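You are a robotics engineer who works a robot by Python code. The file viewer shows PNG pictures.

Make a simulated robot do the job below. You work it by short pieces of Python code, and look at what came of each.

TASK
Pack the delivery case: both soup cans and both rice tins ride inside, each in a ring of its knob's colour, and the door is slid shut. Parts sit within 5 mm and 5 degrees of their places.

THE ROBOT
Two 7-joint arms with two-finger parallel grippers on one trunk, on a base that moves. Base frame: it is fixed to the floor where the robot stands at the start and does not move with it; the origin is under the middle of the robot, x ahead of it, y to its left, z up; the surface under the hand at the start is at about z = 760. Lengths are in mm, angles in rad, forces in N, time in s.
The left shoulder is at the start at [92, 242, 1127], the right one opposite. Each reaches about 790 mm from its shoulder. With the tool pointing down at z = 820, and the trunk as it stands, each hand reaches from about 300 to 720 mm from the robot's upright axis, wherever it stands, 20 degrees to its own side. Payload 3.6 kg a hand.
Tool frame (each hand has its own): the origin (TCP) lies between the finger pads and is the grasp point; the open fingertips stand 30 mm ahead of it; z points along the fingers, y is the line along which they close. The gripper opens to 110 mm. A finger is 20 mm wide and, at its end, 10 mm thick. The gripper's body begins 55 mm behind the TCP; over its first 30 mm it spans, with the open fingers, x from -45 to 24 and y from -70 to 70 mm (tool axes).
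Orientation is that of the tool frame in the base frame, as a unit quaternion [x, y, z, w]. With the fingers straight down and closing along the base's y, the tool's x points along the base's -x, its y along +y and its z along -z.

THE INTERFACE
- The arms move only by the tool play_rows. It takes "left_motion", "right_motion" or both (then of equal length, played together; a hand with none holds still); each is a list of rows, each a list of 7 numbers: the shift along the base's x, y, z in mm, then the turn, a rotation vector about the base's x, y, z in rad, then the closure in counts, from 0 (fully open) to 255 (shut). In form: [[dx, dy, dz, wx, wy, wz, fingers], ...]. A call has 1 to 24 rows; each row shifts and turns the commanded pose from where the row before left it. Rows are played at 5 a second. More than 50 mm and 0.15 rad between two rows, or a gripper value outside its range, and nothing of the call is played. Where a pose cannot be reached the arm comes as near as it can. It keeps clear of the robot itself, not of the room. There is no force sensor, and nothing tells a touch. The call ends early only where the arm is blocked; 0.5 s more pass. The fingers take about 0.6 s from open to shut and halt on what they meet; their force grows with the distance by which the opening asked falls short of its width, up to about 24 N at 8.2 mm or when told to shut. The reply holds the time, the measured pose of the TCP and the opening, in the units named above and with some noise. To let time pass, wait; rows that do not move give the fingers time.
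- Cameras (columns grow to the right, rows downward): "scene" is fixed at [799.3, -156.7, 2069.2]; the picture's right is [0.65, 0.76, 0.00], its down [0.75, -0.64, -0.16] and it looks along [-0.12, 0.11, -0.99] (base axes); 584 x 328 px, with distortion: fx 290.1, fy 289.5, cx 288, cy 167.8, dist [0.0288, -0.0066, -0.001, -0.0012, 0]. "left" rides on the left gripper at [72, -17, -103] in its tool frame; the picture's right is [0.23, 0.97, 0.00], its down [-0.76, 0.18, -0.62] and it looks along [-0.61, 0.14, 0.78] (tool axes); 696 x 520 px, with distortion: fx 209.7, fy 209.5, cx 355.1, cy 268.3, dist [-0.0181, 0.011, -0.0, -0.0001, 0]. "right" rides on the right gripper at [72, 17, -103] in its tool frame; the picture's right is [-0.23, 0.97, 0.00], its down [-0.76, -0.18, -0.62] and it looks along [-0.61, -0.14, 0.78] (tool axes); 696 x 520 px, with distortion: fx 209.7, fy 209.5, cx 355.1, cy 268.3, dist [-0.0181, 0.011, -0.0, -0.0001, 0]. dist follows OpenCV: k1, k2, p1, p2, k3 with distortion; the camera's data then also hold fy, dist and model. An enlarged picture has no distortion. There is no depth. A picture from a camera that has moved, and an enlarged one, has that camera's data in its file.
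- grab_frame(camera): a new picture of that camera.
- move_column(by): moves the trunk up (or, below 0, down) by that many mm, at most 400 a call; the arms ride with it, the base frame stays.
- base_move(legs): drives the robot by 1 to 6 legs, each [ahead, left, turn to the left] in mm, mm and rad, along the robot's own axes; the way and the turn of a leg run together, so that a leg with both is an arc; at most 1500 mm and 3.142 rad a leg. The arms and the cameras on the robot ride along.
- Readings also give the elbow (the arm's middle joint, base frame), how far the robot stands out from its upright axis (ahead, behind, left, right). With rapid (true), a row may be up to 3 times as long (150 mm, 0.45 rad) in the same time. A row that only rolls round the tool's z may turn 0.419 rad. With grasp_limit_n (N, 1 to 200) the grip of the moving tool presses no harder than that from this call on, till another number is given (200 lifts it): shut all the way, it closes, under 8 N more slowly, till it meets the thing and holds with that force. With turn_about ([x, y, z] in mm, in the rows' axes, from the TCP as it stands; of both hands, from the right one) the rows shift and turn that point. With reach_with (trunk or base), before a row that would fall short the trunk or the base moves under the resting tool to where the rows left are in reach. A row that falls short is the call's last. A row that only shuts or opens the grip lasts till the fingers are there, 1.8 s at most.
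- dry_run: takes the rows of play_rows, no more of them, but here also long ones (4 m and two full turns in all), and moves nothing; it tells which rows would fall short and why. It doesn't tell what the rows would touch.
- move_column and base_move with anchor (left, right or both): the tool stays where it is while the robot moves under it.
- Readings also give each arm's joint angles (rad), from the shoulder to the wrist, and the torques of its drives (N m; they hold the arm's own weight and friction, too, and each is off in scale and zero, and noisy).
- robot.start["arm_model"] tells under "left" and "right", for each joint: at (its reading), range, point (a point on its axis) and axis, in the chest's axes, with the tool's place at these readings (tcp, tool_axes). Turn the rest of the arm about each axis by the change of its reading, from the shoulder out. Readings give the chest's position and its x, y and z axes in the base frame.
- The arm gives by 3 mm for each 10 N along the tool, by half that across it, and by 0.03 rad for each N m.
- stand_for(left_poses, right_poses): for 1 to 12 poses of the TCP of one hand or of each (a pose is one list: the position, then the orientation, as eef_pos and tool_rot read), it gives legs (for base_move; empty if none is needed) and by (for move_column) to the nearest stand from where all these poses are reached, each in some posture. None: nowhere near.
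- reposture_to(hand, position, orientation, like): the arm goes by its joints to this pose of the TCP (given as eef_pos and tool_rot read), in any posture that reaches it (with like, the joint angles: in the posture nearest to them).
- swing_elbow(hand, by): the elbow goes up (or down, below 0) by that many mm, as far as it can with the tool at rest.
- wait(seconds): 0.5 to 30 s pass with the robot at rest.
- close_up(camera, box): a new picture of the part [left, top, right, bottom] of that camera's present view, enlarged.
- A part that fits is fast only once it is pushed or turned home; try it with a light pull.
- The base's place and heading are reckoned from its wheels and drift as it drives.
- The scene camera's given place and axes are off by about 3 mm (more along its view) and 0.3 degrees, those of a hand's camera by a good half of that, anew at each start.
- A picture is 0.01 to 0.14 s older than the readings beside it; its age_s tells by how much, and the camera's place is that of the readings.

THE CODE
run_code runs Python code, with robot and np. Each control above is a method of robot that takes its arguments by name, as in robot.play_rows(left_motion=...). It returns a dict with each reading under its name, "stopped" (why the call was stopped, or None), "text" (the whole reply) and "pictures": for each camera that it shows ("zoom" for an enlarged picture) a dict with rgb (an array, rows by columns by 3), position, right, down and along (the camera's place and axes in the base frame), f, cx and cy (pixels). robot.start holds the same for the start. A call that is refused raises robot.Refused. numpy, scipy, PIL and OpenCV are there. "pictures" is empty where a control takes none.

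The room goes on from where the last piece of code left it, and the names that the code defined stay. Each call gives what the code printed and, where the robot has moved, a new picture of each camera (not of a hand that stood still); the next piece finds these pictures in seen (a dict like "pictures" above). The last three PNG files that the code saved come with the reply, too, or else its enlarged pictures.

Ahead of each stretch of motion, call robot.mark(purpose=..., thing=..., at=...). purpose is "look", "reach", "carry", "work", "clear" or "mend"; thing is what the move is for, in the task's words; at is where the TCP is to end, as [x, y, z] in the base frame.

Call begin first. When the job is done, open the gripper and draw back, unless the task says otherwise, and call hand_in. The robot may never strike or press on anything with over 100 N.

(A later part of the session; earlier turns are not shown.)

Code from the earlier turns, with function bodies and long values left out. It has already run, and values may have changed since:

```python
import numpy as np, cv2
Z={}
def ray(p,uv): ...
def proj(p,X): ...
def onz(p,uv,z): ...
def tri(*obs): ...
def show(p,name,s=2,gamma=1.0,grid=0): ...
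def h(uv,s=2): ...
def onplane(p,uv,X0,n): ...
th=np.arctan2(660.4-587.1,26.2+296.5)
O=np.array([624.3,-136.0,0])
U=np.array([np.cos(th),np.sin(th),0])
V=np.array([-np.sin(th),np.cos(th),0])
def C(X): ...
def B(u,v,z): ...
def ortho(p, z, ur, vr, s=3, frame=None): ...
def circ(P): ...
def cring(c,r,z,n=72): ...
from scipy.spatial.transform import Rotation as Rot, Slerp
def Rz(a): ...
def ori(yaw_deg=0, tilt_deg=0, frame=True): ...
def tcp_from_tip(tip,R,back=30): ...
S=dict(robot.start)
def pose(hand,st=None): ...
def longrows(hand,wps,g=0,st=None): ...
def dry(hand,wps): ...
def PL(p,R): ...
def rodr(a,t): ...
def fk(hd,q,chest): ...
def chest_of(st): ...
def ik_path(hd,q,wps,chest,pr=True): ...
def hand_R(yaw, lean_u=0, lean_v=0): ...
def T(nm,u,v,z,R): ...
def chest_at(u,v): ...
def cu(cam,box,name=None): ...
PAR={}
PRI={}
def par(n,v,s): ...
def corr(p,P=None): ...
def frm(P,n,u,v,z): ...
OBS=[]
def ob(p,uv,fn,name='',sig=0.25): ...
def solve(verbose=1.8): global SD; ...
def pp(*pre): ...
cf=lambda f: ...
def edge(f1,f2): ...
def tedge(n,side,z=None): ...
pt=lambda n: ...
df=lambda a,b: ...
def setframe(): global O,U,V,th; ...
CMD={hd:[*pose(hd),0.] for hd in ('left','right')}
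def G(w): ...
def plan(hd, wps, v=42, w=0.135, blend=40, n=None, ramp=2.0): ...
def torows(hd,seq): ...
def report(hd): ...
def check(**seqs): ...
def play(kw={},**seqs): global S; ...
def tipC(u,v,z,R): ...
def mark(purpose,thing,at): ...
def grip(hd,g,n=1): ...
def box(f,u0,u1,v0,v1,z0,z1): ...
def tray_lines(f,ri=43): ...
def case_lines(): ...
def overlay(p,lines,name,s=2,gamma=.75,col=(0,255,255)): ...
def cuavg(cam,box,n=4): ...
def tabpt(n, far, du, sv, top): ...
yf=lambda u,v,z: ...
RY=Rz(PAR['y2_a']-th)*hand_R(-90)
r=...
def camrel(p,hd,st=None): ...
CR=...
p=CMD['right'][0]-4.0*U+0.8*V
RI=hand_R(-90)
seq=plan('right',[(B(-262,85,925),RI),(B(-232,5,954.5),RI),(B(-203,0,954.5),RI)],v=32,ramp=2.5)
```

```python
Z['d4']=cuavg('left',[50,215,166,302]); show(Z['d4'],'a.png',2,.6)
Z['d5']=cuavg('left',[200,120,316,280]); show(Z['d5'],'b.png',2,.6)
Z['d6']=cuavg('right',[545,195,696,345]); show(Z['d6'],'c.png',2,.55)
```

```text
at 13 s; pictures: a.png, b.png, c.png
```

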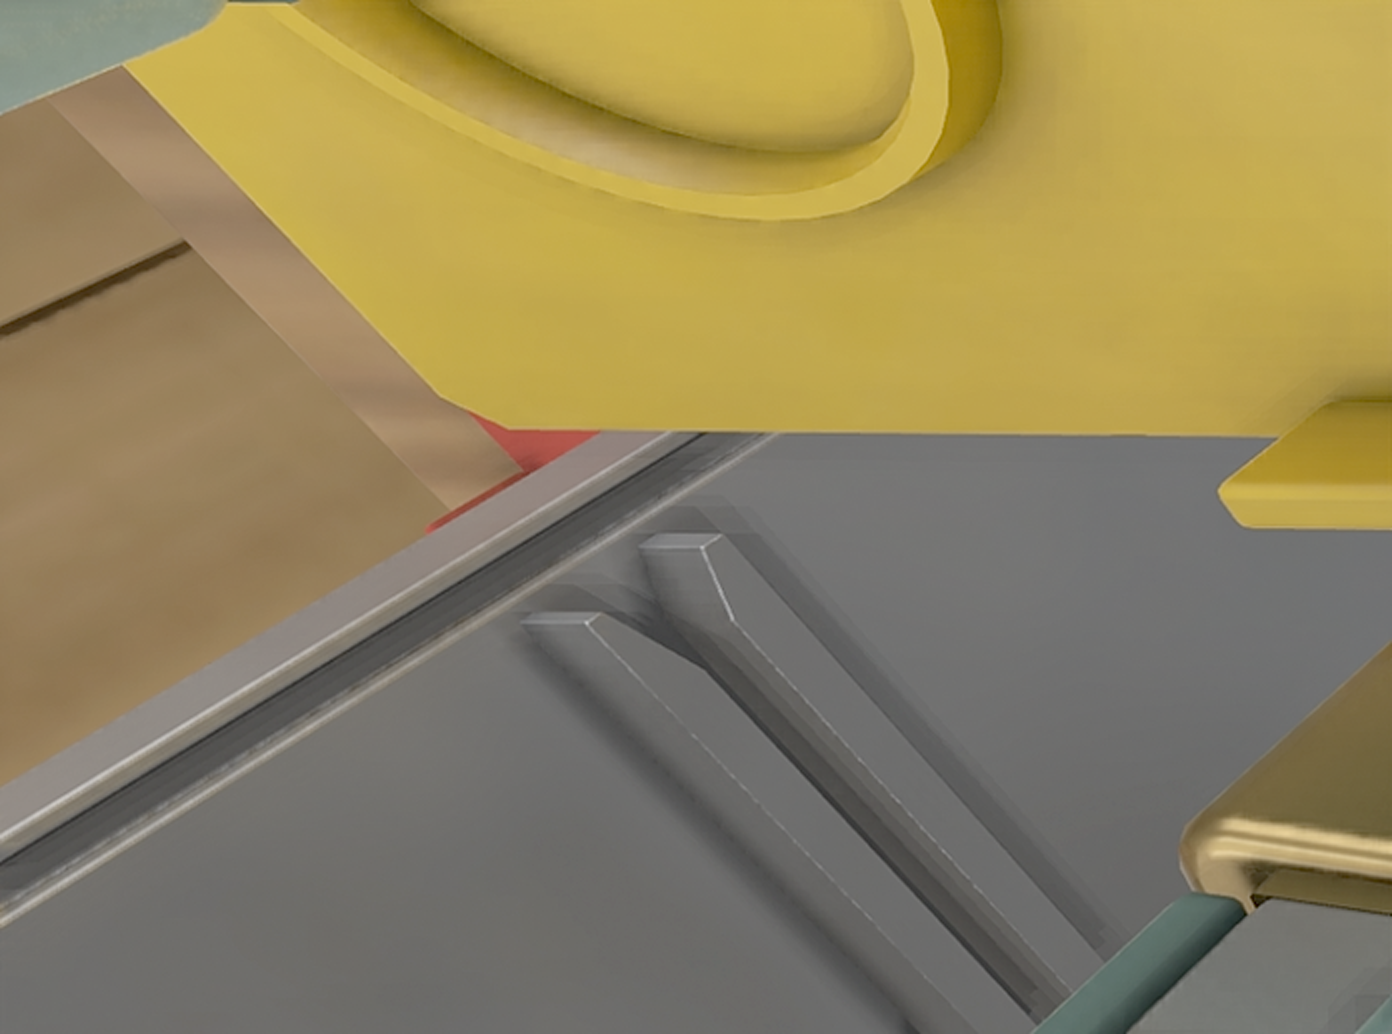

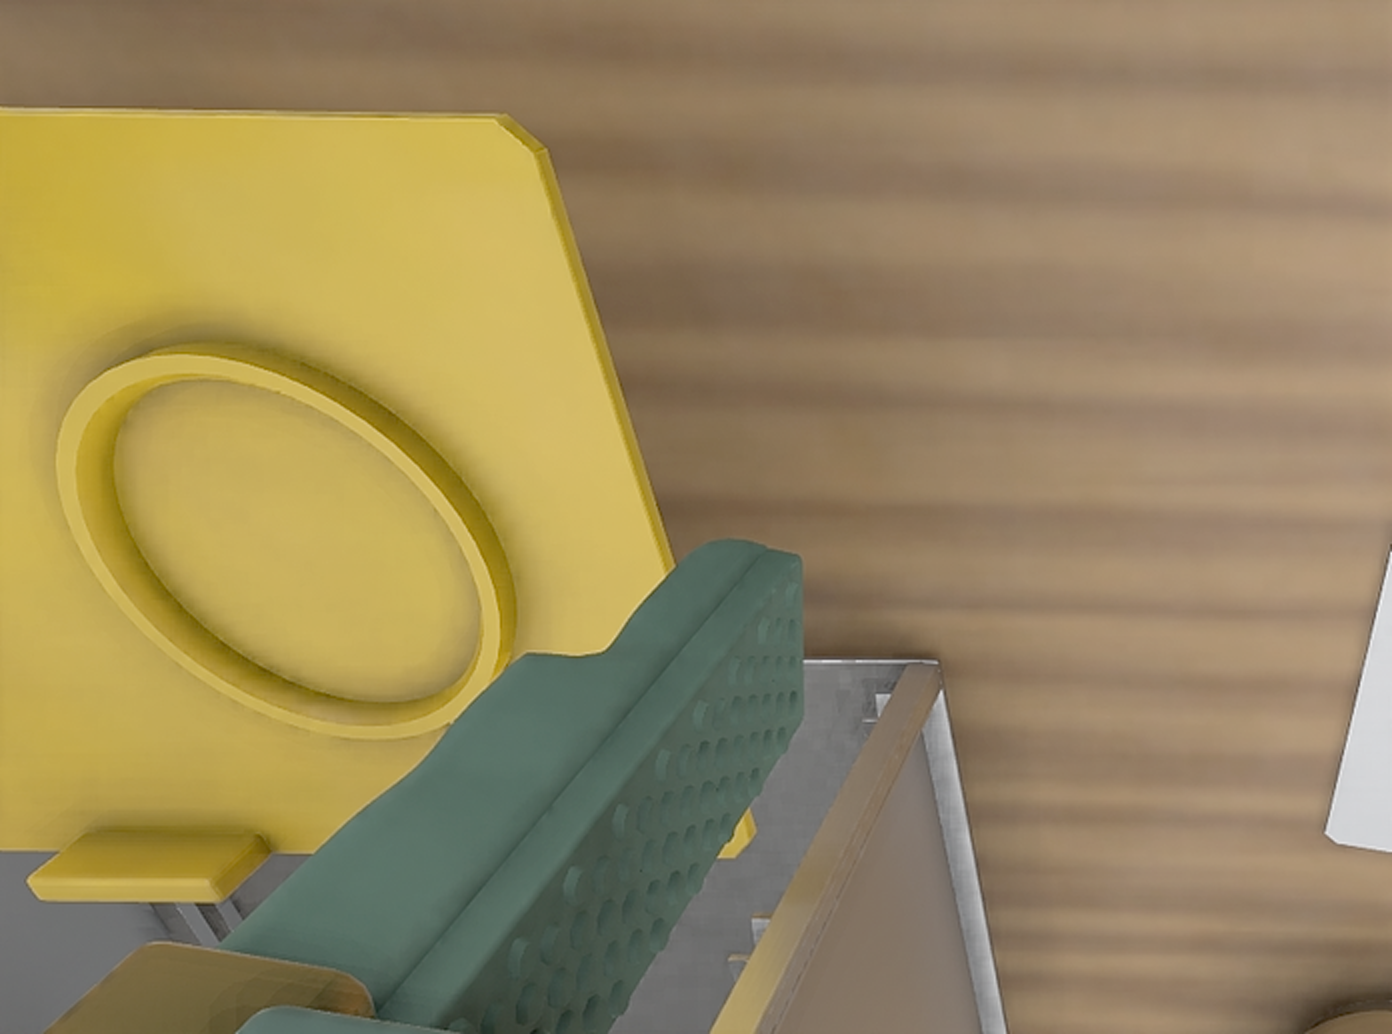

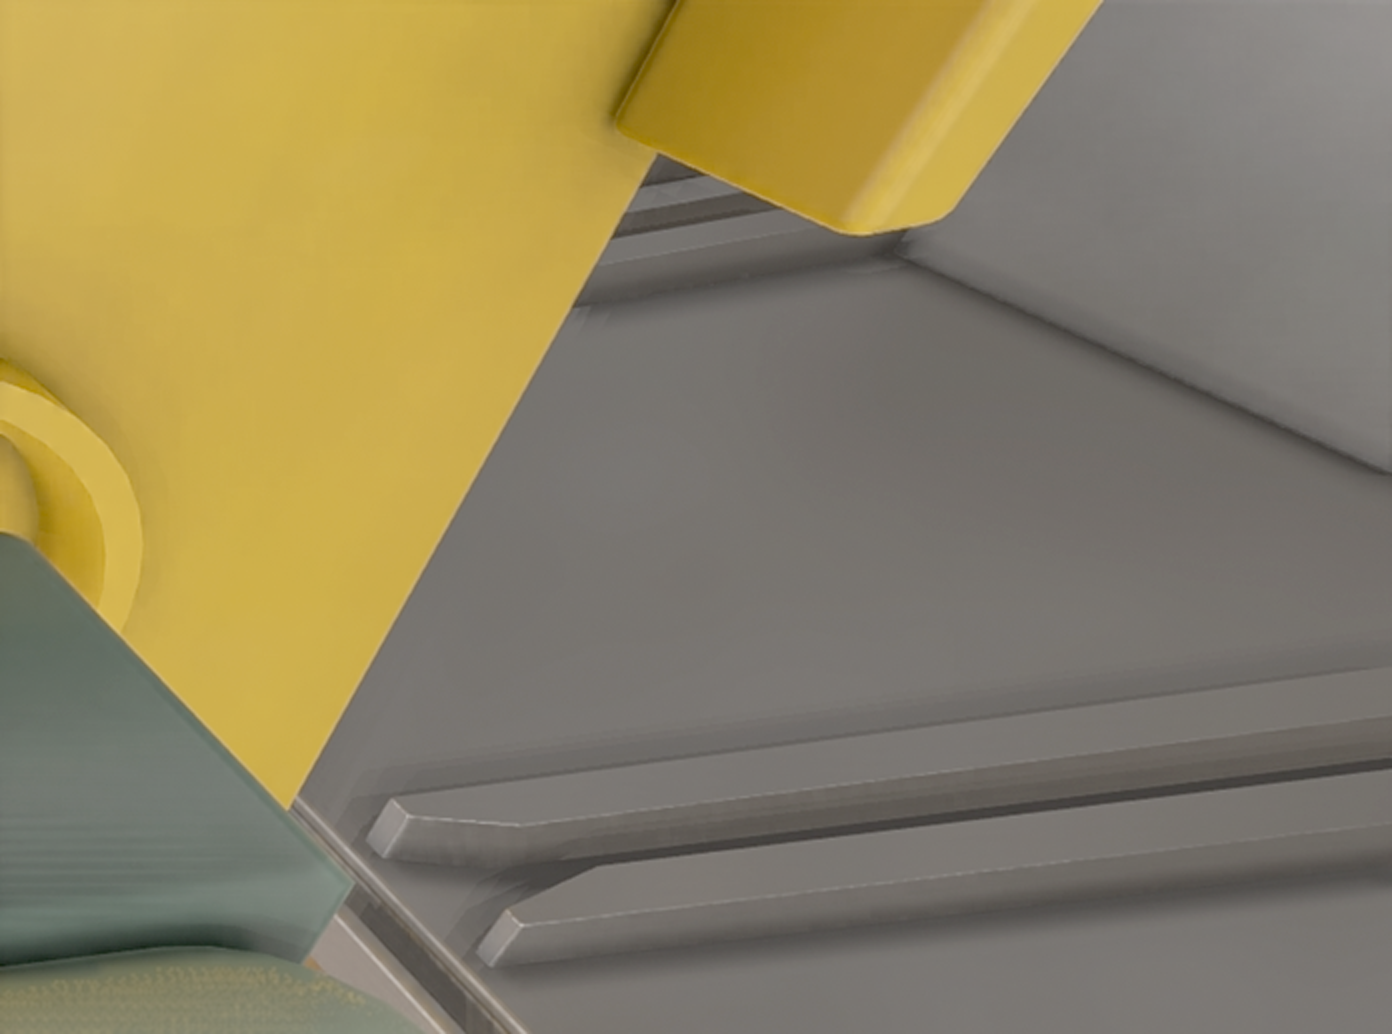

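```python
OBS[:]=[o for o in OBS if not o[3].startswith('y2') and o[3] not in('floor edge','bl','br')]
par('c_uff',-10,3);par('c_ff',2,1.5);par('c_wff',176,3)
bl=cf(lambda P:(P['c_uff'],P['c_wff'],P['z0']+P['c_ff'])); br=cf(lambda P:(P['c_uff'],-P['c_wff'],P['z0']+P['c_ff']))
ob(Z['r4'],h((279,120)),bl,'bl');ob(Z['r7'],h((1081,688)),bl,'bl');ob(Z['d5'],h((939,661)),bl,'bl');ob(Z['l4'],h((985,188)),br,'br');ob(Z['r2'],(492,291),br,'br',.4);ob(Z['a2'],h((1279,144)),bl,'bl',.8)
PRI['t_t']=(4.5,.6)
def f6(P,n,u,v,z):
    rv=np.array([P[n+'_r0'],P[n+'_r1'],P[n+'_r2']]);nn=np.linalg.norm(rv);x=np.array([u,v,z],float)
    if nn>0:x=rodr(rv/nn,nn)@x
    return frm(P,'c',P[n+'_u']+x[0],P[n+'_v']+x[1],P[n+'_z']+x[2])
def new6(n,u,v,z,s=20,sr=.1):
    for k,x in zip('uvz',(u,v,z)): par(f'{n}_{k}',x,s)
    for i in range(3): par(f'{n}_r{i}',0,sr)
def e6(n,side,dz=0):
    a,b={'near':((-1,-1),(-1,1)),'far':((1,-1),(1,1)),'left':((-1,1),(1,1)),'right':((-1,-1),(1,-1))}[side]
    return lambda P: np.array([f6(P,n,x[0]*P['t_d'],x[1]*P['t_w'],-dz*P['t_t']) for x in (a,b)])
def tab6(n,far,du,sv,top):
    s=1 if far else -1
    return lambda P: f6(P,n,s*(P['t_d']-du*P['t_k']),sv*P['t_l'],top*P['t_h'])
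new6('h1',-117,0,922)
for p,side,dz,pts in [(Z['d4'],'right',0,[(124,67),(438,394)]),(Z['d4'],'far',0,[(515,429),(1270,437)]),(Z['d5'],'near',0,[(5,110),(495,120)]),(Z['d5'],'left',0,[(537,156),(665,570)]),(Z['d5'],'left',1,[(548,152),(675,562)]),
                      (Z['d5'],'far',0,[(5,850),(730,857)]),(Z['d6'],'far',0,[(655,158),(292,803)]),(Z['d2'],'far',0,[(1390,165)]),(Z['d2'],'near',0,[(120,2),(290,612)]),
                      (Z['d3'],'near',0,[(308,391),(560,77)]),(Z['d3'],'far',0,[(502,538),(752,216)]),(Z['d3'],'left',0,[(582,71),(750,194)]),(Z['d3'],'right',0,[(310,408),(480,541)])]:
    for uv in pts: ob(p,h(uv),e6('h1',side,dz),'h1'+side,.3)
ob(Z['d6'],h((613,126)),tab6('h1',1,1,-1,0),'h1tab',.8);ob(Z['d6'],h((950,222)),tab6('h1',1,0,-1,1),'h1tab',.8);ob(Z['d2'],h((286,654)),tab6('h1',0,0,1,1),'h1tab',.8)
def railobs(p,sv,g,pts,sig=.25):
    for uv,(m,sg) in zip(pts,[('c_mo',-1),('c_mi',-1),('c_mi',1),('c_mo',1)]):
        if uv: ob(p,h(uv),cf(lambda P,m=m,sg=sg:(P['c_ur'],sv*P['c_ra'],P[g]+sg*P[m])),'rail',sig)
railobs(Z['d6'],-1,'c_g2',[(394,798),(409,814),(509,909),(524,925)])
ob(Z['d6'],h((384,858)),cf(lambda P:(P['c_ur'],-P['c_wb'],P['c_g2']-P['c_mi'])),'wall');ob(Z['d6'],h((491,967)),cf(lambda P:(P['c_ur'],-P['c_wb'],P['c_g2']+P['c_mo'])),'wall')
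for uv,sg in [((524,826),-1),((596,867),1)]: ob(Z['d6'],h(uv),cf(lambda P,sg=sg:(P['c_fl'],-P['c_ra'],P['c_g2']+sg*P['c_gap'])),'flare')
for uv,sg in [((1390,715),-1),((1390,769),1)]: ob(Z['d6'],h(uv),edge(lambda P,sg=sg:(50,-P['c_ra'],P['c_g2']+sg*P['c_gap']),lambda P,sg=sg:(150,-P['c_ra'],P['c_g2']+sg*P['c_gap'])),'railline')
par('c_Di',186,5)
for uv in [(910,259),(1385,471)]: ob(Z['d6'],h(uv),edge(lambda P:(P['c_Di'],-P['c_wb'],780),lambda P:(P['c_Di'],-P['c_wb'],900)),'back',.5)
solve(); pp('scene');pp('left');pp('right');pp('c_','z0');pp('h1_','t_')
Oold=O.copy();thold=th;setframe()
for s in (1,-1): print('lead corner mid-plane',C(f6(PAR,'h1',89.6,s*160,-PAR['t_t']/2)),' rear',C(f6(PAR,'h1',-89.6,s*160,-PAR['t_t']/2)))
print(C(CMD['right'][0]),th-thold)
```

```text
rms 0.94
  res bl right [2.1 2.8]
  res h1tab right [-1.9 -0.7]
  res wall right [-0.9 -1.6]
  res flare right [12.3 -1.5]
scene_t0=-1.6±2.2, scene_r0=0.0018±0.0018, scene_t1=2.2±2.2, scene_r1=-0.0026±0.0019, scene_t2=5.7±2.7, scene_r2=-0.0005±0.0022
left_t0=-1.0±0.8, left_r0=-0.0014±0.0012, left_t1=-1.4±1.1, left_r1=-0.0004±0.0015, left_t2=-2.0±1.1, left_r2=0.0005±0.0016
right_t0=0.8±0.6, right_r0=0.0024±0.0011, right_t1=1.4±0.9, right_r1=0.0011±0.0016, right_t2=1.6±1.0, right_r2=0.0009±0.0016
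c_x=621.0±0.5, c_y=-138.4±0.5, c_a=0.2233±0.0020, z0=761.2±1.6, c_wt=163.6±0.5, c_zt=1027.9±1.3, c_D=187.4±0.9, c_uf=-8.1±0.3, c_wf=174.5±0.5, c_ci=163.9±0.5, c_ur=2.6±0.5, c_ra=150.4469±0.5558, c_wb=161.0±0.6, c_g1=777.8±1.6, c_g2=921.1±1.4, c_mo=11.6±0.1, c_mi=8.8±0.1, c_gap=4.1±0.1, c_fl=17.6±0.5, c_fz=1043.0±10.0, c_fu1=-16.0±10.0, c_fu2=4.0±10.0, c_fv=183.0±10.0, c_uff=-7.9±0.6, c_ff=-0.4±0.8, c_wff=175.5±0.5, c_Di=185.5±1.2
t_w=159.2±0.4, t_d=89.2±0.2, t_t=4.5±0.4, t_ch=5.0±2.0, t_h=23.3±0.4, t_l=24.0±0.1, t_k=7.0±0.2, t_rv=76.0000±3.0000, t_rh=10.0000±3.0000, t_ro=47.0000±3.0000, h1_u=-115.7±0.5, h1_v=3.5±0.5, h1_z=923.3±1.4, h1_r0=0.0012±0.0019, h1_r1=0.0096±0.0052, h1_r2=-0.0049±0.0017
lead corner mid-plane [-25.4 163.  920.3]  rear [-204.6  163.9  922.1]
lead corner mid-plane [ -27.  -156.9  920. ]  rear [-206.1 -156.1  921.7]
[-201.6    2.5  954.5] 0.004073589986129528
at 13 s; pictures: none, as the robot has not moved
```

```python
OBS[:]=[o for o in OBS if not (o[0] is Z['d6'] and o[3]=='flare' and o[1][0]<280)]
solve(); pp('c_','z0');pp('h1_','t_'); setframe()
def held(n):
    P=PAR; Rm=Rz(P['c_a'])*Rot.from_rotvec([P[n+'_r0'],P[n+'_r1'],P[n+'_r2']]); return f6(P,n,0,0,0),Rm
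def relgrip(hd,n):
    p,Rm=held(n); P0,R0_,_=CMD[hd]; return Rm.inv().apply(P0-p), Rm.inv()*R0_
def handfor(rel,u,v,z,pitch=0):
    Rm=Rz(th)*Rot.from_rotvec([0,pitch,0]); return B(u,v,z)+Rm.apply(rel[0]),Rm*rel[1]
rel=relgrip('right','h1'); ztop=PAR['c_g2']+PAR['t_t']/2
w1=handfor(rel,-106,0,ztop,0.002); w2=handfor(rel,-62,0,ztop,0.002)
print(C(w1[0]),C(CMD['right'][0]),(w1[1]*CMD['right'][1].inv()).as_rotvec()*1000)
seq=plan('right',[w1,w2],v=10,blend=3,ramp=1.5)
mark('work','yellow tray',handfor(rel,-10,0,ztop)[0]); play(right=seq)
gf=lambda u,v,z:B(-62+u,v,ztop+z)
Z['e1']=cuavg('left',[50,170,300,357]); overlay(Z['e1'],tray_lines(gf)+case_lines(),'a.png')
Z['e2']=cuavg('right',[400,130,696,360]); overlay(Z['e2'],tray_lines(gf)+case_lines(),'b.png',gamma=.6)
```

```text
rms 0.57
  res bl right [2.1 2.7]
  res h1tab right [-1.9 -0.8]
  res wall right [-0.8 -1.7]
c_x=621.0±0.5, c_y=-138.4±0.5, c_a=0.2234±0.0020, z0=761.2±1.6, c_wt=163.6±0.5, c_zt=1027.9±1.3, c_D=187.4±0.9, c_uf=-8.1±0.3, c_wf=174.4±0.5, c_ci=163.9±0.5, c_ur=2.5±0.5, c_ra=150.3906±0.5535, c_wb=160.9±0.6, c_g1=777.9±1.6, c_g2=921.1±1.4, c_mo=11.6±0.1, c_mi=8.8±0.1, c_gap=3.9±0.1, c_fl=17.9±0.5, c_fz=1043.0±10.0, c_fu1=-16.0±10.0, c_fu2=4.0±10.0, c_fv=183.0±10.0, c_uff=-7.9±0.6, c_ff=-0.4±0.8, c_wff=175.4±0.5, c_Di=185.2±1.2
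t_w=159.2±0.4, t_d=89.2±0.2, t_t=4.5±0.4, t_ch=5.0±2.0, t_h=23.3±0.4, t_l=24.0±0.1, t_k=7.0±0.2, t_rv=76.0000±3.0000, t_rh=10.0000±3.0000, t_ro=47.0000±3.0000, h1_u=-115.7±0.5, h1_v=3.4±0.5, h1_z=923.2±1.4, h1_r0=0.0012±0.0019, h1_r1=0.0095±0.0052, h1_r2=-0.0049±0.0017
[-192.1   -1.3  954. ] [-201.6    2.5  954.5] [ 0.5 -7.6  4.9]
right tip C [-146.1    1.   926.4] err [1.7 2.4 2.4] rot err mrad [-2.4 -1.2 -0.3] w 7.7 elbow [-337. -213. 1190.] q [2.073, 0.702, -1.883, 1.934, -1.904, 1.655, -1.11] tq [10.94, -0.32, 6.09, -1.84, -0.37, -0.33, -0.1]
chest [74.4, 0.4, 1131.1] t 14.3
at 14 s; pictures: scene, right, a.png, b.png
```

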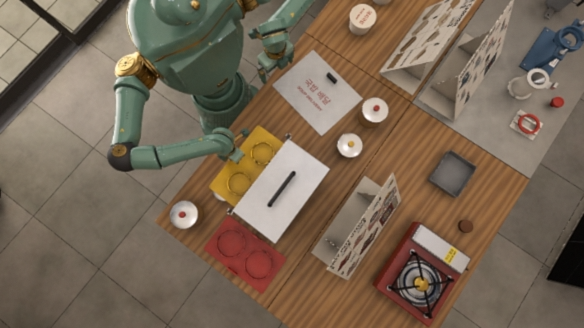

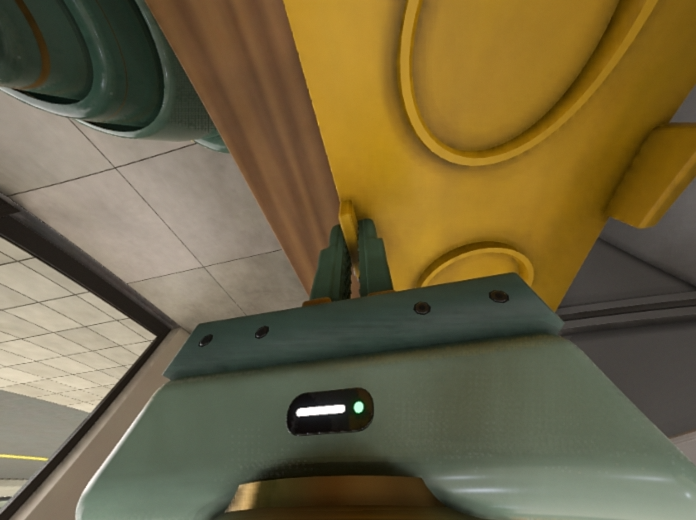

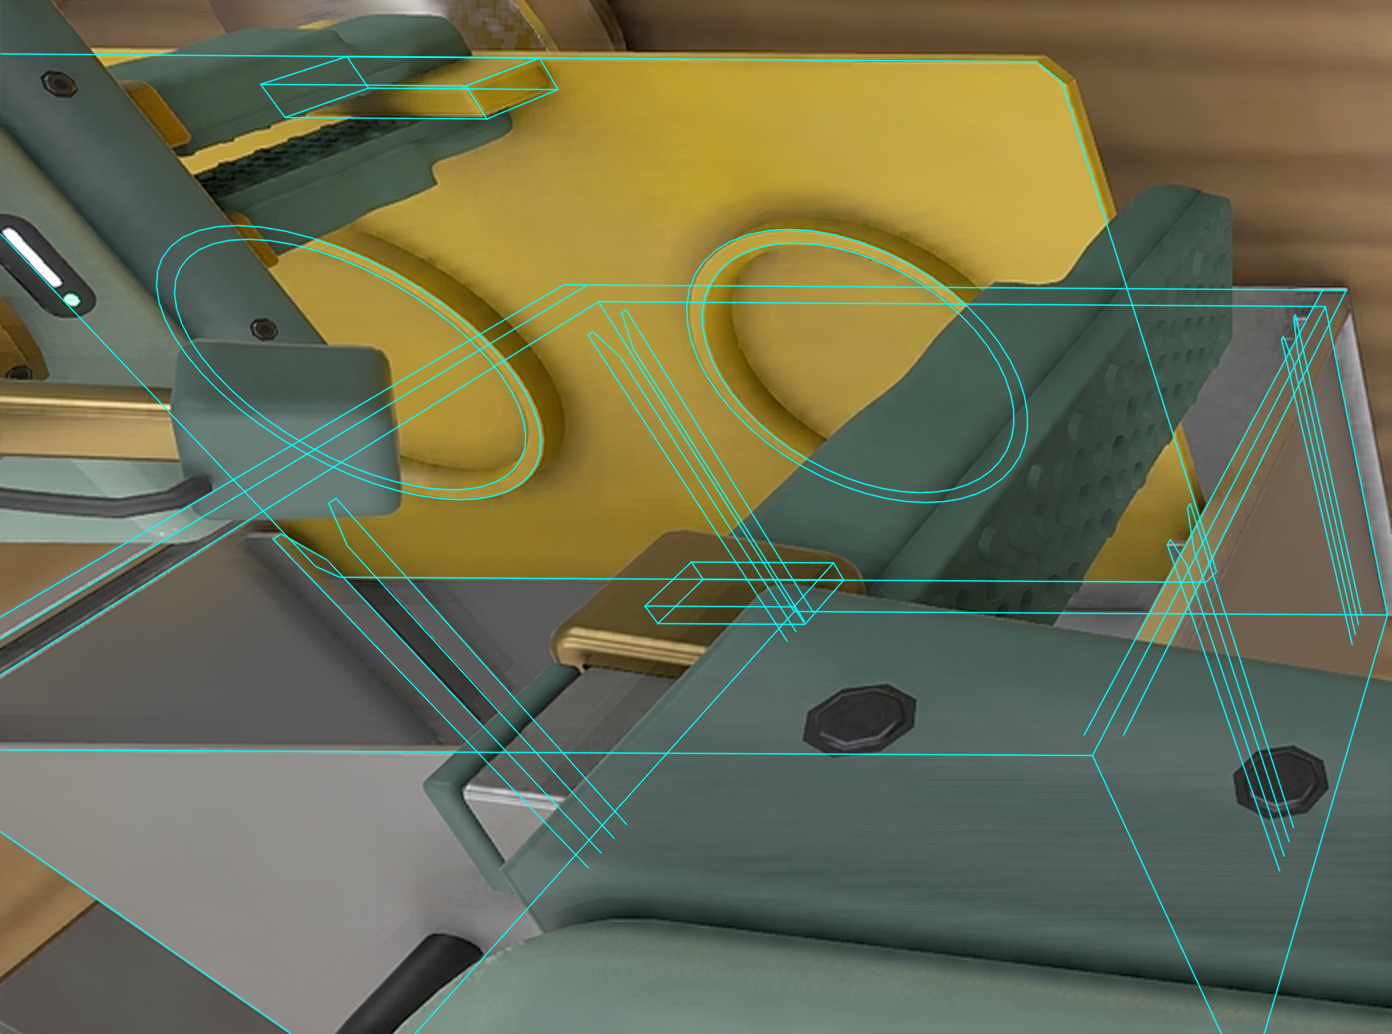

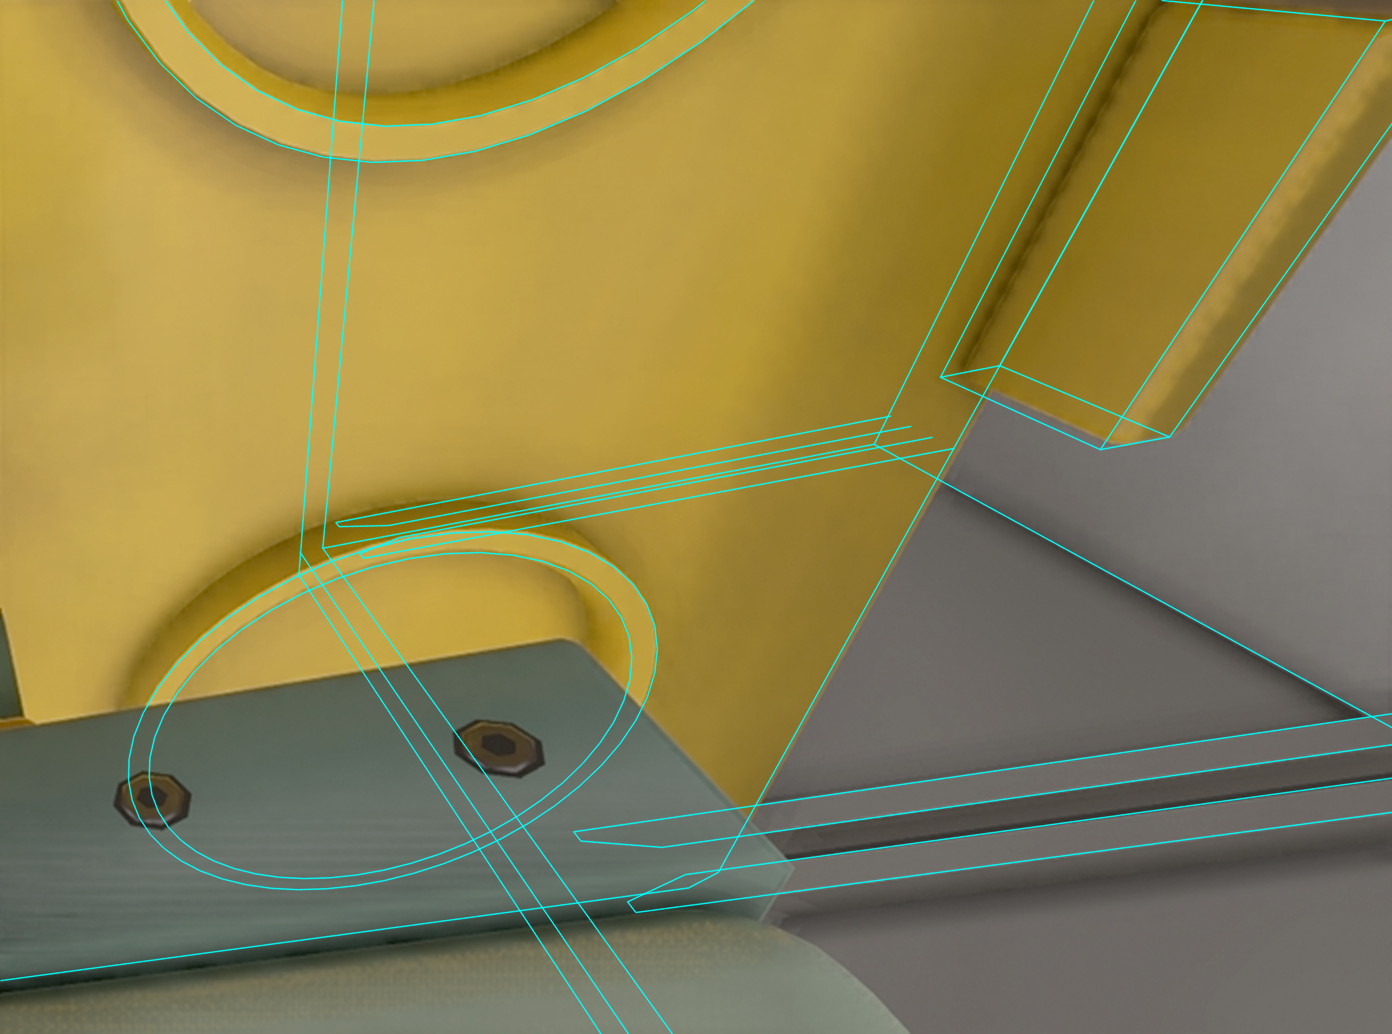

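```python
w1=handfor(rel,-20,0,ztop-1,0.0); w2=handfor(rel,-14,0,921.0,-0.036)
seq=plan('right',[w1,w2],v=14,w=0.02,blend=6,ramp=1.5)
mark('work','yellow tray',w2[0]); play(right=seq)
gf=lambda u,v,z:B(-14+u,v,921+z+0.036*u)
Z['f1']=cuavg('left',[50,170,300,357]); overlay(Z['f1'],tray_lines(gf)+case_lines(),'a.png')
```

```text
right tip C [-100.6    0.4  919.9] err [-0.6  1.9  1.6] rot err mrad [-4.5  5.3 -1.6] w 7.7 elbow [-314. -195. 1192.] q [2.037, 0.616, -1.881, 1.752, -1.901, 1.623, -1.185] tq [10.61, -1.57, 5.41, -3.57, -1.21, -1.34, -0.1]
chest [72.9, -0.5, 1131.0] t 15.9
at 16 s; pictures: scene, right, a.png
```

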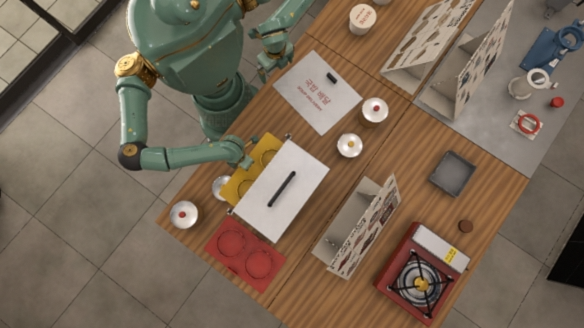

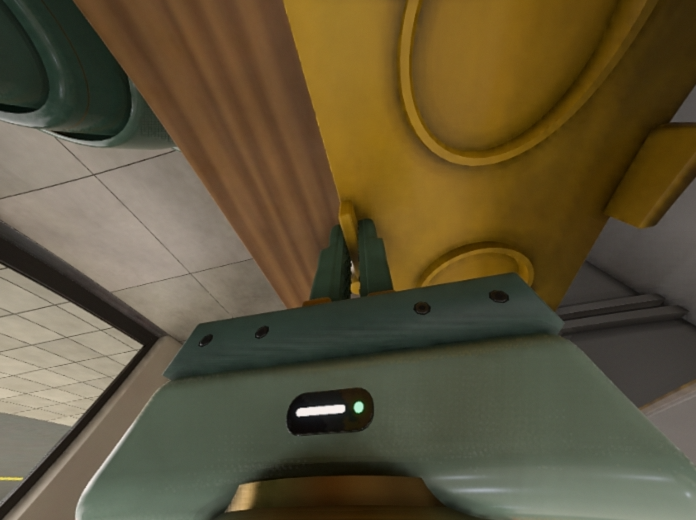

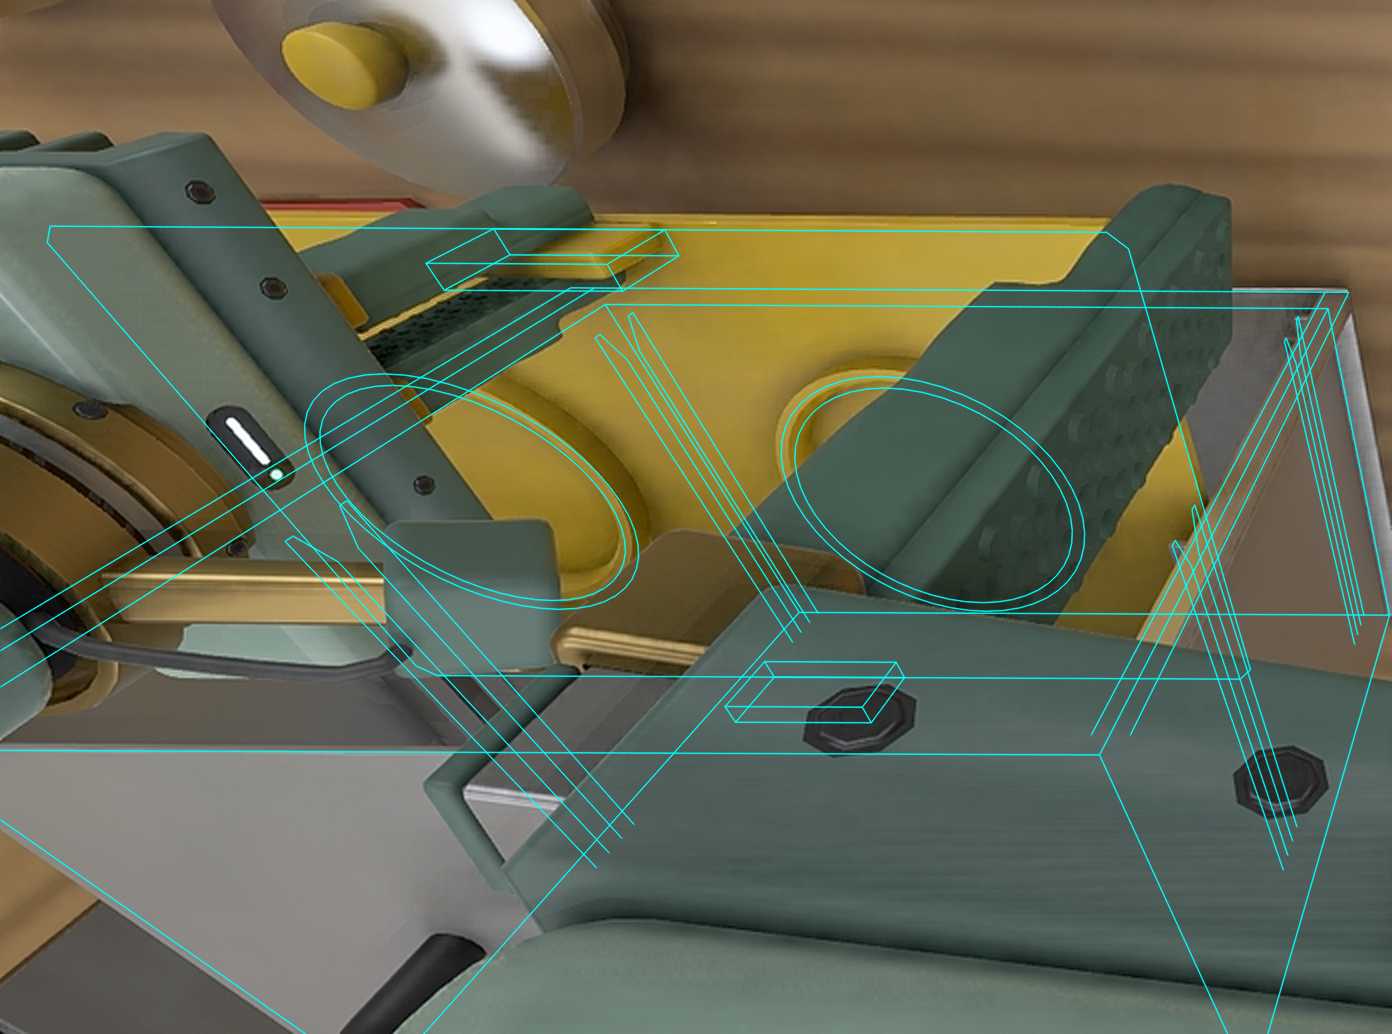

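```python
for k in ('l1','b2','c2','d1','e1','f1'): print(k,Z[k]['position'],Z[k]['along']*1000)
print(S['text'])
Z['f3']=cuavg('scene',[180,105,320,225]); overlay(Z['f3'],tray_lines(gf)+case_lines(),'b.png')
def shift(a,b,roi):
    x0,y0,x1,y1=roi;f=lambda p:cv2.cvtColor(p['rgb'][y0:y1,x0:x1],cv2.COLOR_RGB2GRAY).astype(np.float32)
    A,Bb=f(a),f(b); return cv2.phaseCorrelate(A,Bb,cv2.createHanningWindow(A.shape[::-1],cv2.CV_32F))
print('left cam, case corner',shift(Z['e1'],Z['f1'],(620,120,696,200)),'handle',shift(Z['e1'],Z['f1'],(150,440,260,517)))
print('scene case handle',shift(Z['d3'],Z['f3'],(320,160,440,300)),'case corner',shift(Z['d3'],Z['f3'],(470,140,550,220)))
```

```text
l1 [ 316.6  123.  1236.2] [ 606.2  141.8 -782.5]
b2 [ 316.4  122.9 1236.3] [ 605.6  141.8 -783. ]
c2 [ 316.3  123.  1236.3] [ 605.7  141.7 -782.9]
d1 [ 316.7  122.8 1236.2] [ 605.6  141.9 -783. ]
e1 [ 316.8  122.8 1236.2] [ 605.6  141.9 -783. ]
f1 [ 314.8  122.  1238.3] [ 605.9  141.8 -782.8]
clock: 15.9
left_eef_pos: [385.9, 139.0, 1134.7]
left_tool_rot: [0.0, 1.0, 0.0, 0.0]
left_grip_width: 110.1
left_joint angles: [2.48, 0.667, -1.707, 2.019, 2.847, -1.974, 1.977]
left_joint torques: [9.76, 0.03, 5.5, -2.51, -0.1, 0.12, 0.22]
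left_elbow: [294.3, 411.0, 1294.4]
right_eef_pos: [521.6, -160.4, 949.9]
right_tool_rot: [0.624, 0.781, 0.014, 0.014]
right_grip_width: 7.7
right_joint angles: [2.037, 0.616, -1.881, 1.752, -1.901, 1.623, -1.185]
right_joint torques: [10.61, -1.57, 5.41, -3.57, -1.21, -1.34, -0.1]
right_elbow: [357.7, -398.4, 1191.5]
right joints allow a turn about the tool's z of: [4.712, -1.745]
trunk travel left (down, up): [-244.0, 519.0]
robot x, y, heading: [-0.2, -0.3, -0.001]
stands out: [579.0, 272.0, 476.0, 471.0]
chest position: [72.9, -0.5, 1131.0]
chest axes: [[0.9794, -0.0001, -0.2018], [0.0002, 1.0, 0.0], [0.2018, -0.0001, 0.9794]]
left cam, case corner ((0.30093445827859, -0.047623600260571664), 0.9102218049764633) handle ((1.1808678387935885, -0.14502628811235496), 1.0890536948045095)
scene case handle ((0.053870764625813194, -0.026658831629106317), 0.8391838431358337) case corner ((-0.1364623318408391, -0.05000522968067145), 0.899148370847106)
at 16 s; pictures: b.png
```

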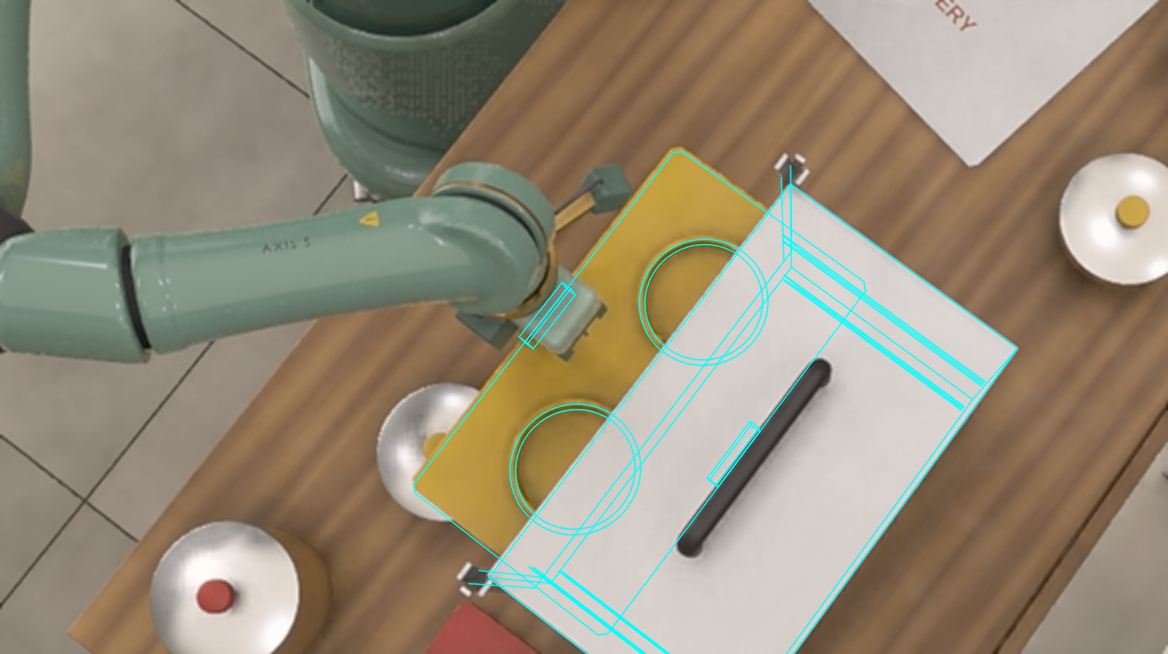

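```python
pp('k')
def can_lines(c,prof,z0): return [cring(c,r,z0+z,49) for r,z in prof]
riceP=[(39,0),(55,44),(9,52),(13,64),(12,75)]
c=(PAR['k1_x'],PAR['k1_y'])
overlay(Z['l8'],can_lines(c,riceP,PAR['k1_z']-75),'a.png',gamma=.7,col=(255,0,0))
X,e=tri((corr(Z['s5']),h((464,468))),(corr(Z['d1']),h((1303,880)))); print(X,e)
for nm,uv,z in [('riceL',(464,468),PAR['k1_z']),('soupL',(685,157),PAR['k2_z'])]: print(nm,onz(corr(Z['s5']),h(uv),z),C(onz(corr(Z['s5']),h(uv),z)))
cL=onz(corr(Z['s5']),h((464,468)),PAR['k1_z']); cS=onz(corr(Z['s5']),h((685,157)),PAR['k2_z'])
soupP=[(54,0),(56,85),(9,92),(13,104),(12,115)]
overlay(Z['l5'],can_lines(cL,riceP,PAR['k1_z']-75)+can_lines(cS,soupP,PAR['k1_z']-75),'b.png',gamma=.7,col=(255,0,0))
```

```text
k1_x=529.4±0.5, k1_y=-290.9±0.7, k1_z=837.8±1.6, k2_x=515.7±1.0, k2_y=-481.9±1.4, k2_z=876.1±2.5
[739.5 248.  836.5] [0. 0.]
riceL [739.5 247.6 837.8] [201.1 350.1 837.8]
soupL [696.  423.8 876.1] [197.7 531.6 876.1]
at 16 s; pictures: a.png, b.png
```

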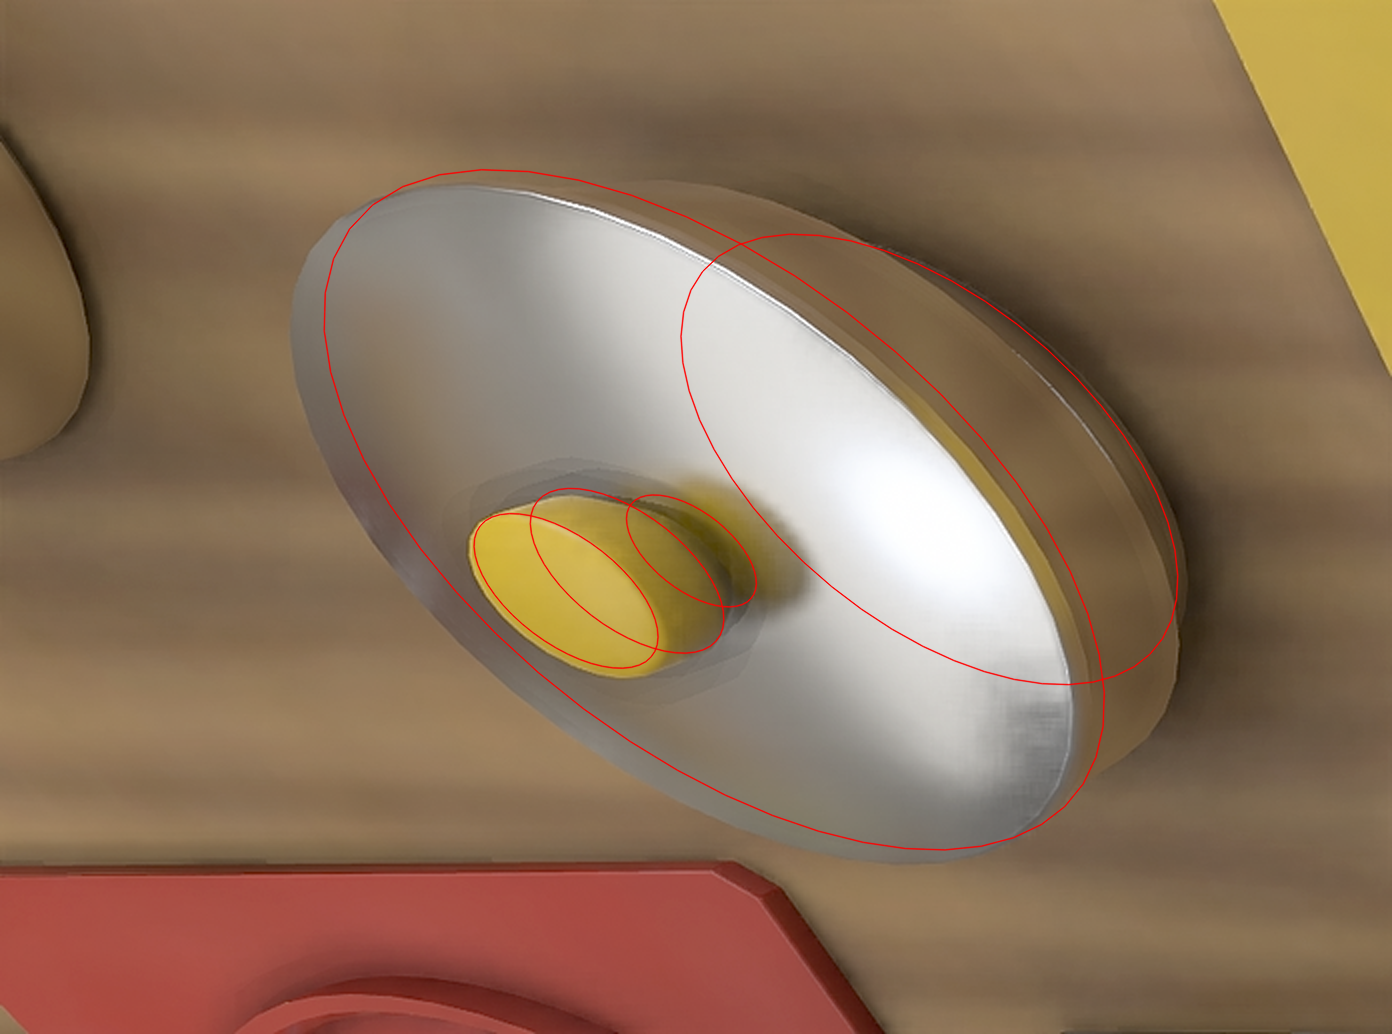

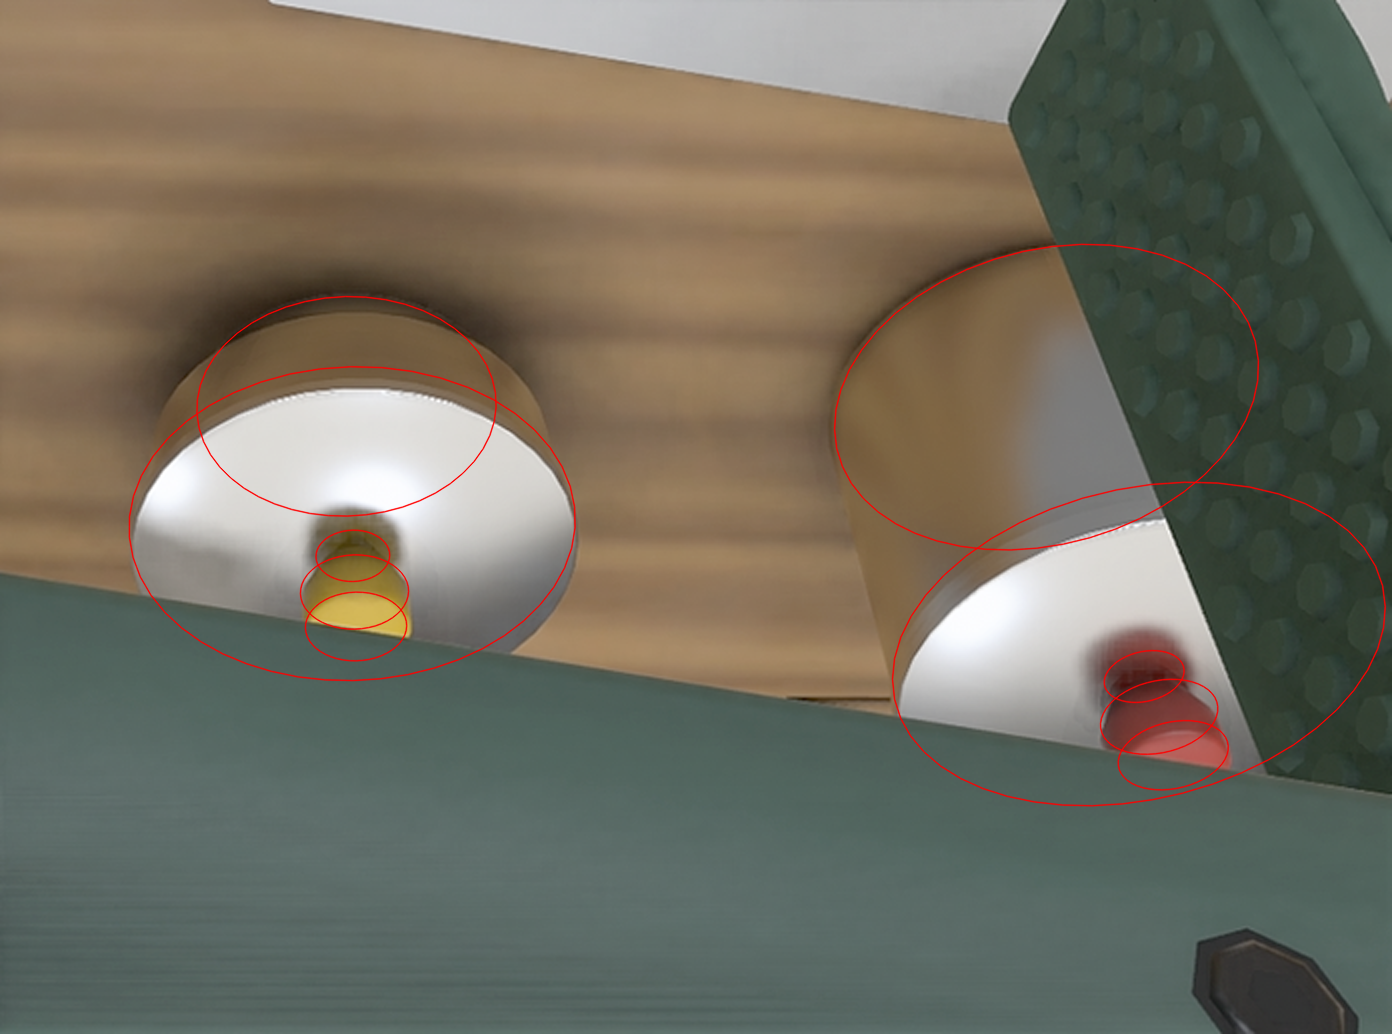

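```python
def knobpose(c,ztop,R,back=0):
    zt_=R.apply([0,0,1]); P=np.array([c[0],c[1],ztop-7.5]); tip=P+zt_*7.0
    return tip-zt_*(30+back)
RtR=hand_R(-180,25); RtL=Rz(np.radians(-10))*hand_R(0,28)
cR=np.array([PAR['k1_x'],PAR['k1_y']]); zk=837.5
p0,r0,_=CMD['right']
mark('clear','yellow tray',p0+[0,0,45]-8*U)
play(right=[(p0,r0,G(22)),(p0,r0,G(34))])
sR=plan('right',[(p0+[0,0,45]-6*U,r0,G(36)),(tipC(-165,-95,965,hand_R(-140,12)),hand_R(-140,12),G(55)),(knobpose(cR,zk,RtR,105),RtR,G(60)),(knobpose(cR,zk,RtR,45),RtR,G(60))],blend=30)
sL=plan('left',[(knobpose(cL,zk,RtL,150),RtL,G(60)),(knobpose(cL,zk,RtL,45),RtL,G(60))],n=len(sR),ramp=3)
ok=check(right=sR,left=sL)
dry('right',[(w[0],w[1]) for w in sR[::4]]+[(knobpose(cR,zk,RtR),RtR),(knobpose(B(-180,-130,0),860,RtR),RtR),(knobpose(B(-175,-100,0),1025,RtR),RtR),(knobpose(B(-14,-76,0),1005,RtR),RtR)])
dry('left',[(knobpose(cL,zk,RtL),RtL),(knobpose(B(50,340,0),950,RtL),RtL),(knobpose(B(-110,250,0),1025,RtL),RtL),(knobpose(B(-110,90,0),1025,RtL),RtL),(knobpose(B(-14,76,0),1005,RtL),RtL)])
if ok:
    mark('reach','rice tins',knobpose(cR,zk,RtR)); play(right=sR,left=sL)
```

```text
right tip C [-99.3   1.  919.1] err [0.5 2.4 0.8] rot err mrad [-1.   0.  -3.1] w 34.0 elbow [-314. -195. 1192.] q [2.037, 0.616, -1.88, 1.756, -1.909, 1.618, -1.178] tq [9.62, -0.71, 4.95, -1.7, -0.36, -0.4, -0.11]
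chest [73.2, -0.4, 1130.9] t 16.9
right 17 rows: every row is in reach
left 17 rows: every row is in reach
every row is in reach
left hand would fall short: row 5 (row 5: the arm would meet the other arm; short by 81.0 mm and 0.0 rad; the last pose is in reach with the trunk moved by -150.0 mm; with reach_with the robot looks for a place from which the rows are in reach)
right tip C [-139.8 -127.9  863.2] err [-0.6  0.6 -1.2] rot err mrad [-2.5  1.8 -0. ] w 59.2 elbow [-460. -288. 1128.] q [1.82, 1.199, -1.847, 2.124, -2.346, 1.234, 0.487] tq [7.87, 0.16, 5.19, 0.94, -0.37, -0.3, -0.16]
left tip C [183.8 353.5 864. ] err [0.3 0.2 0.5] rot err mrad [ 2.4  1.7 -0.8] w 60.3 elbow [-131.  568. 1094.] q [1.658, 0.569, -1.599, 1.192, 1.527, -1.279, 1.136] tq [17.38, 2.02, 6.41, 0.98, -0.32, 0.19, 0.23]
chest [73.4, -0.4, 1130.9] t 21.2
at 21 s; pictures: scene, right, left
```

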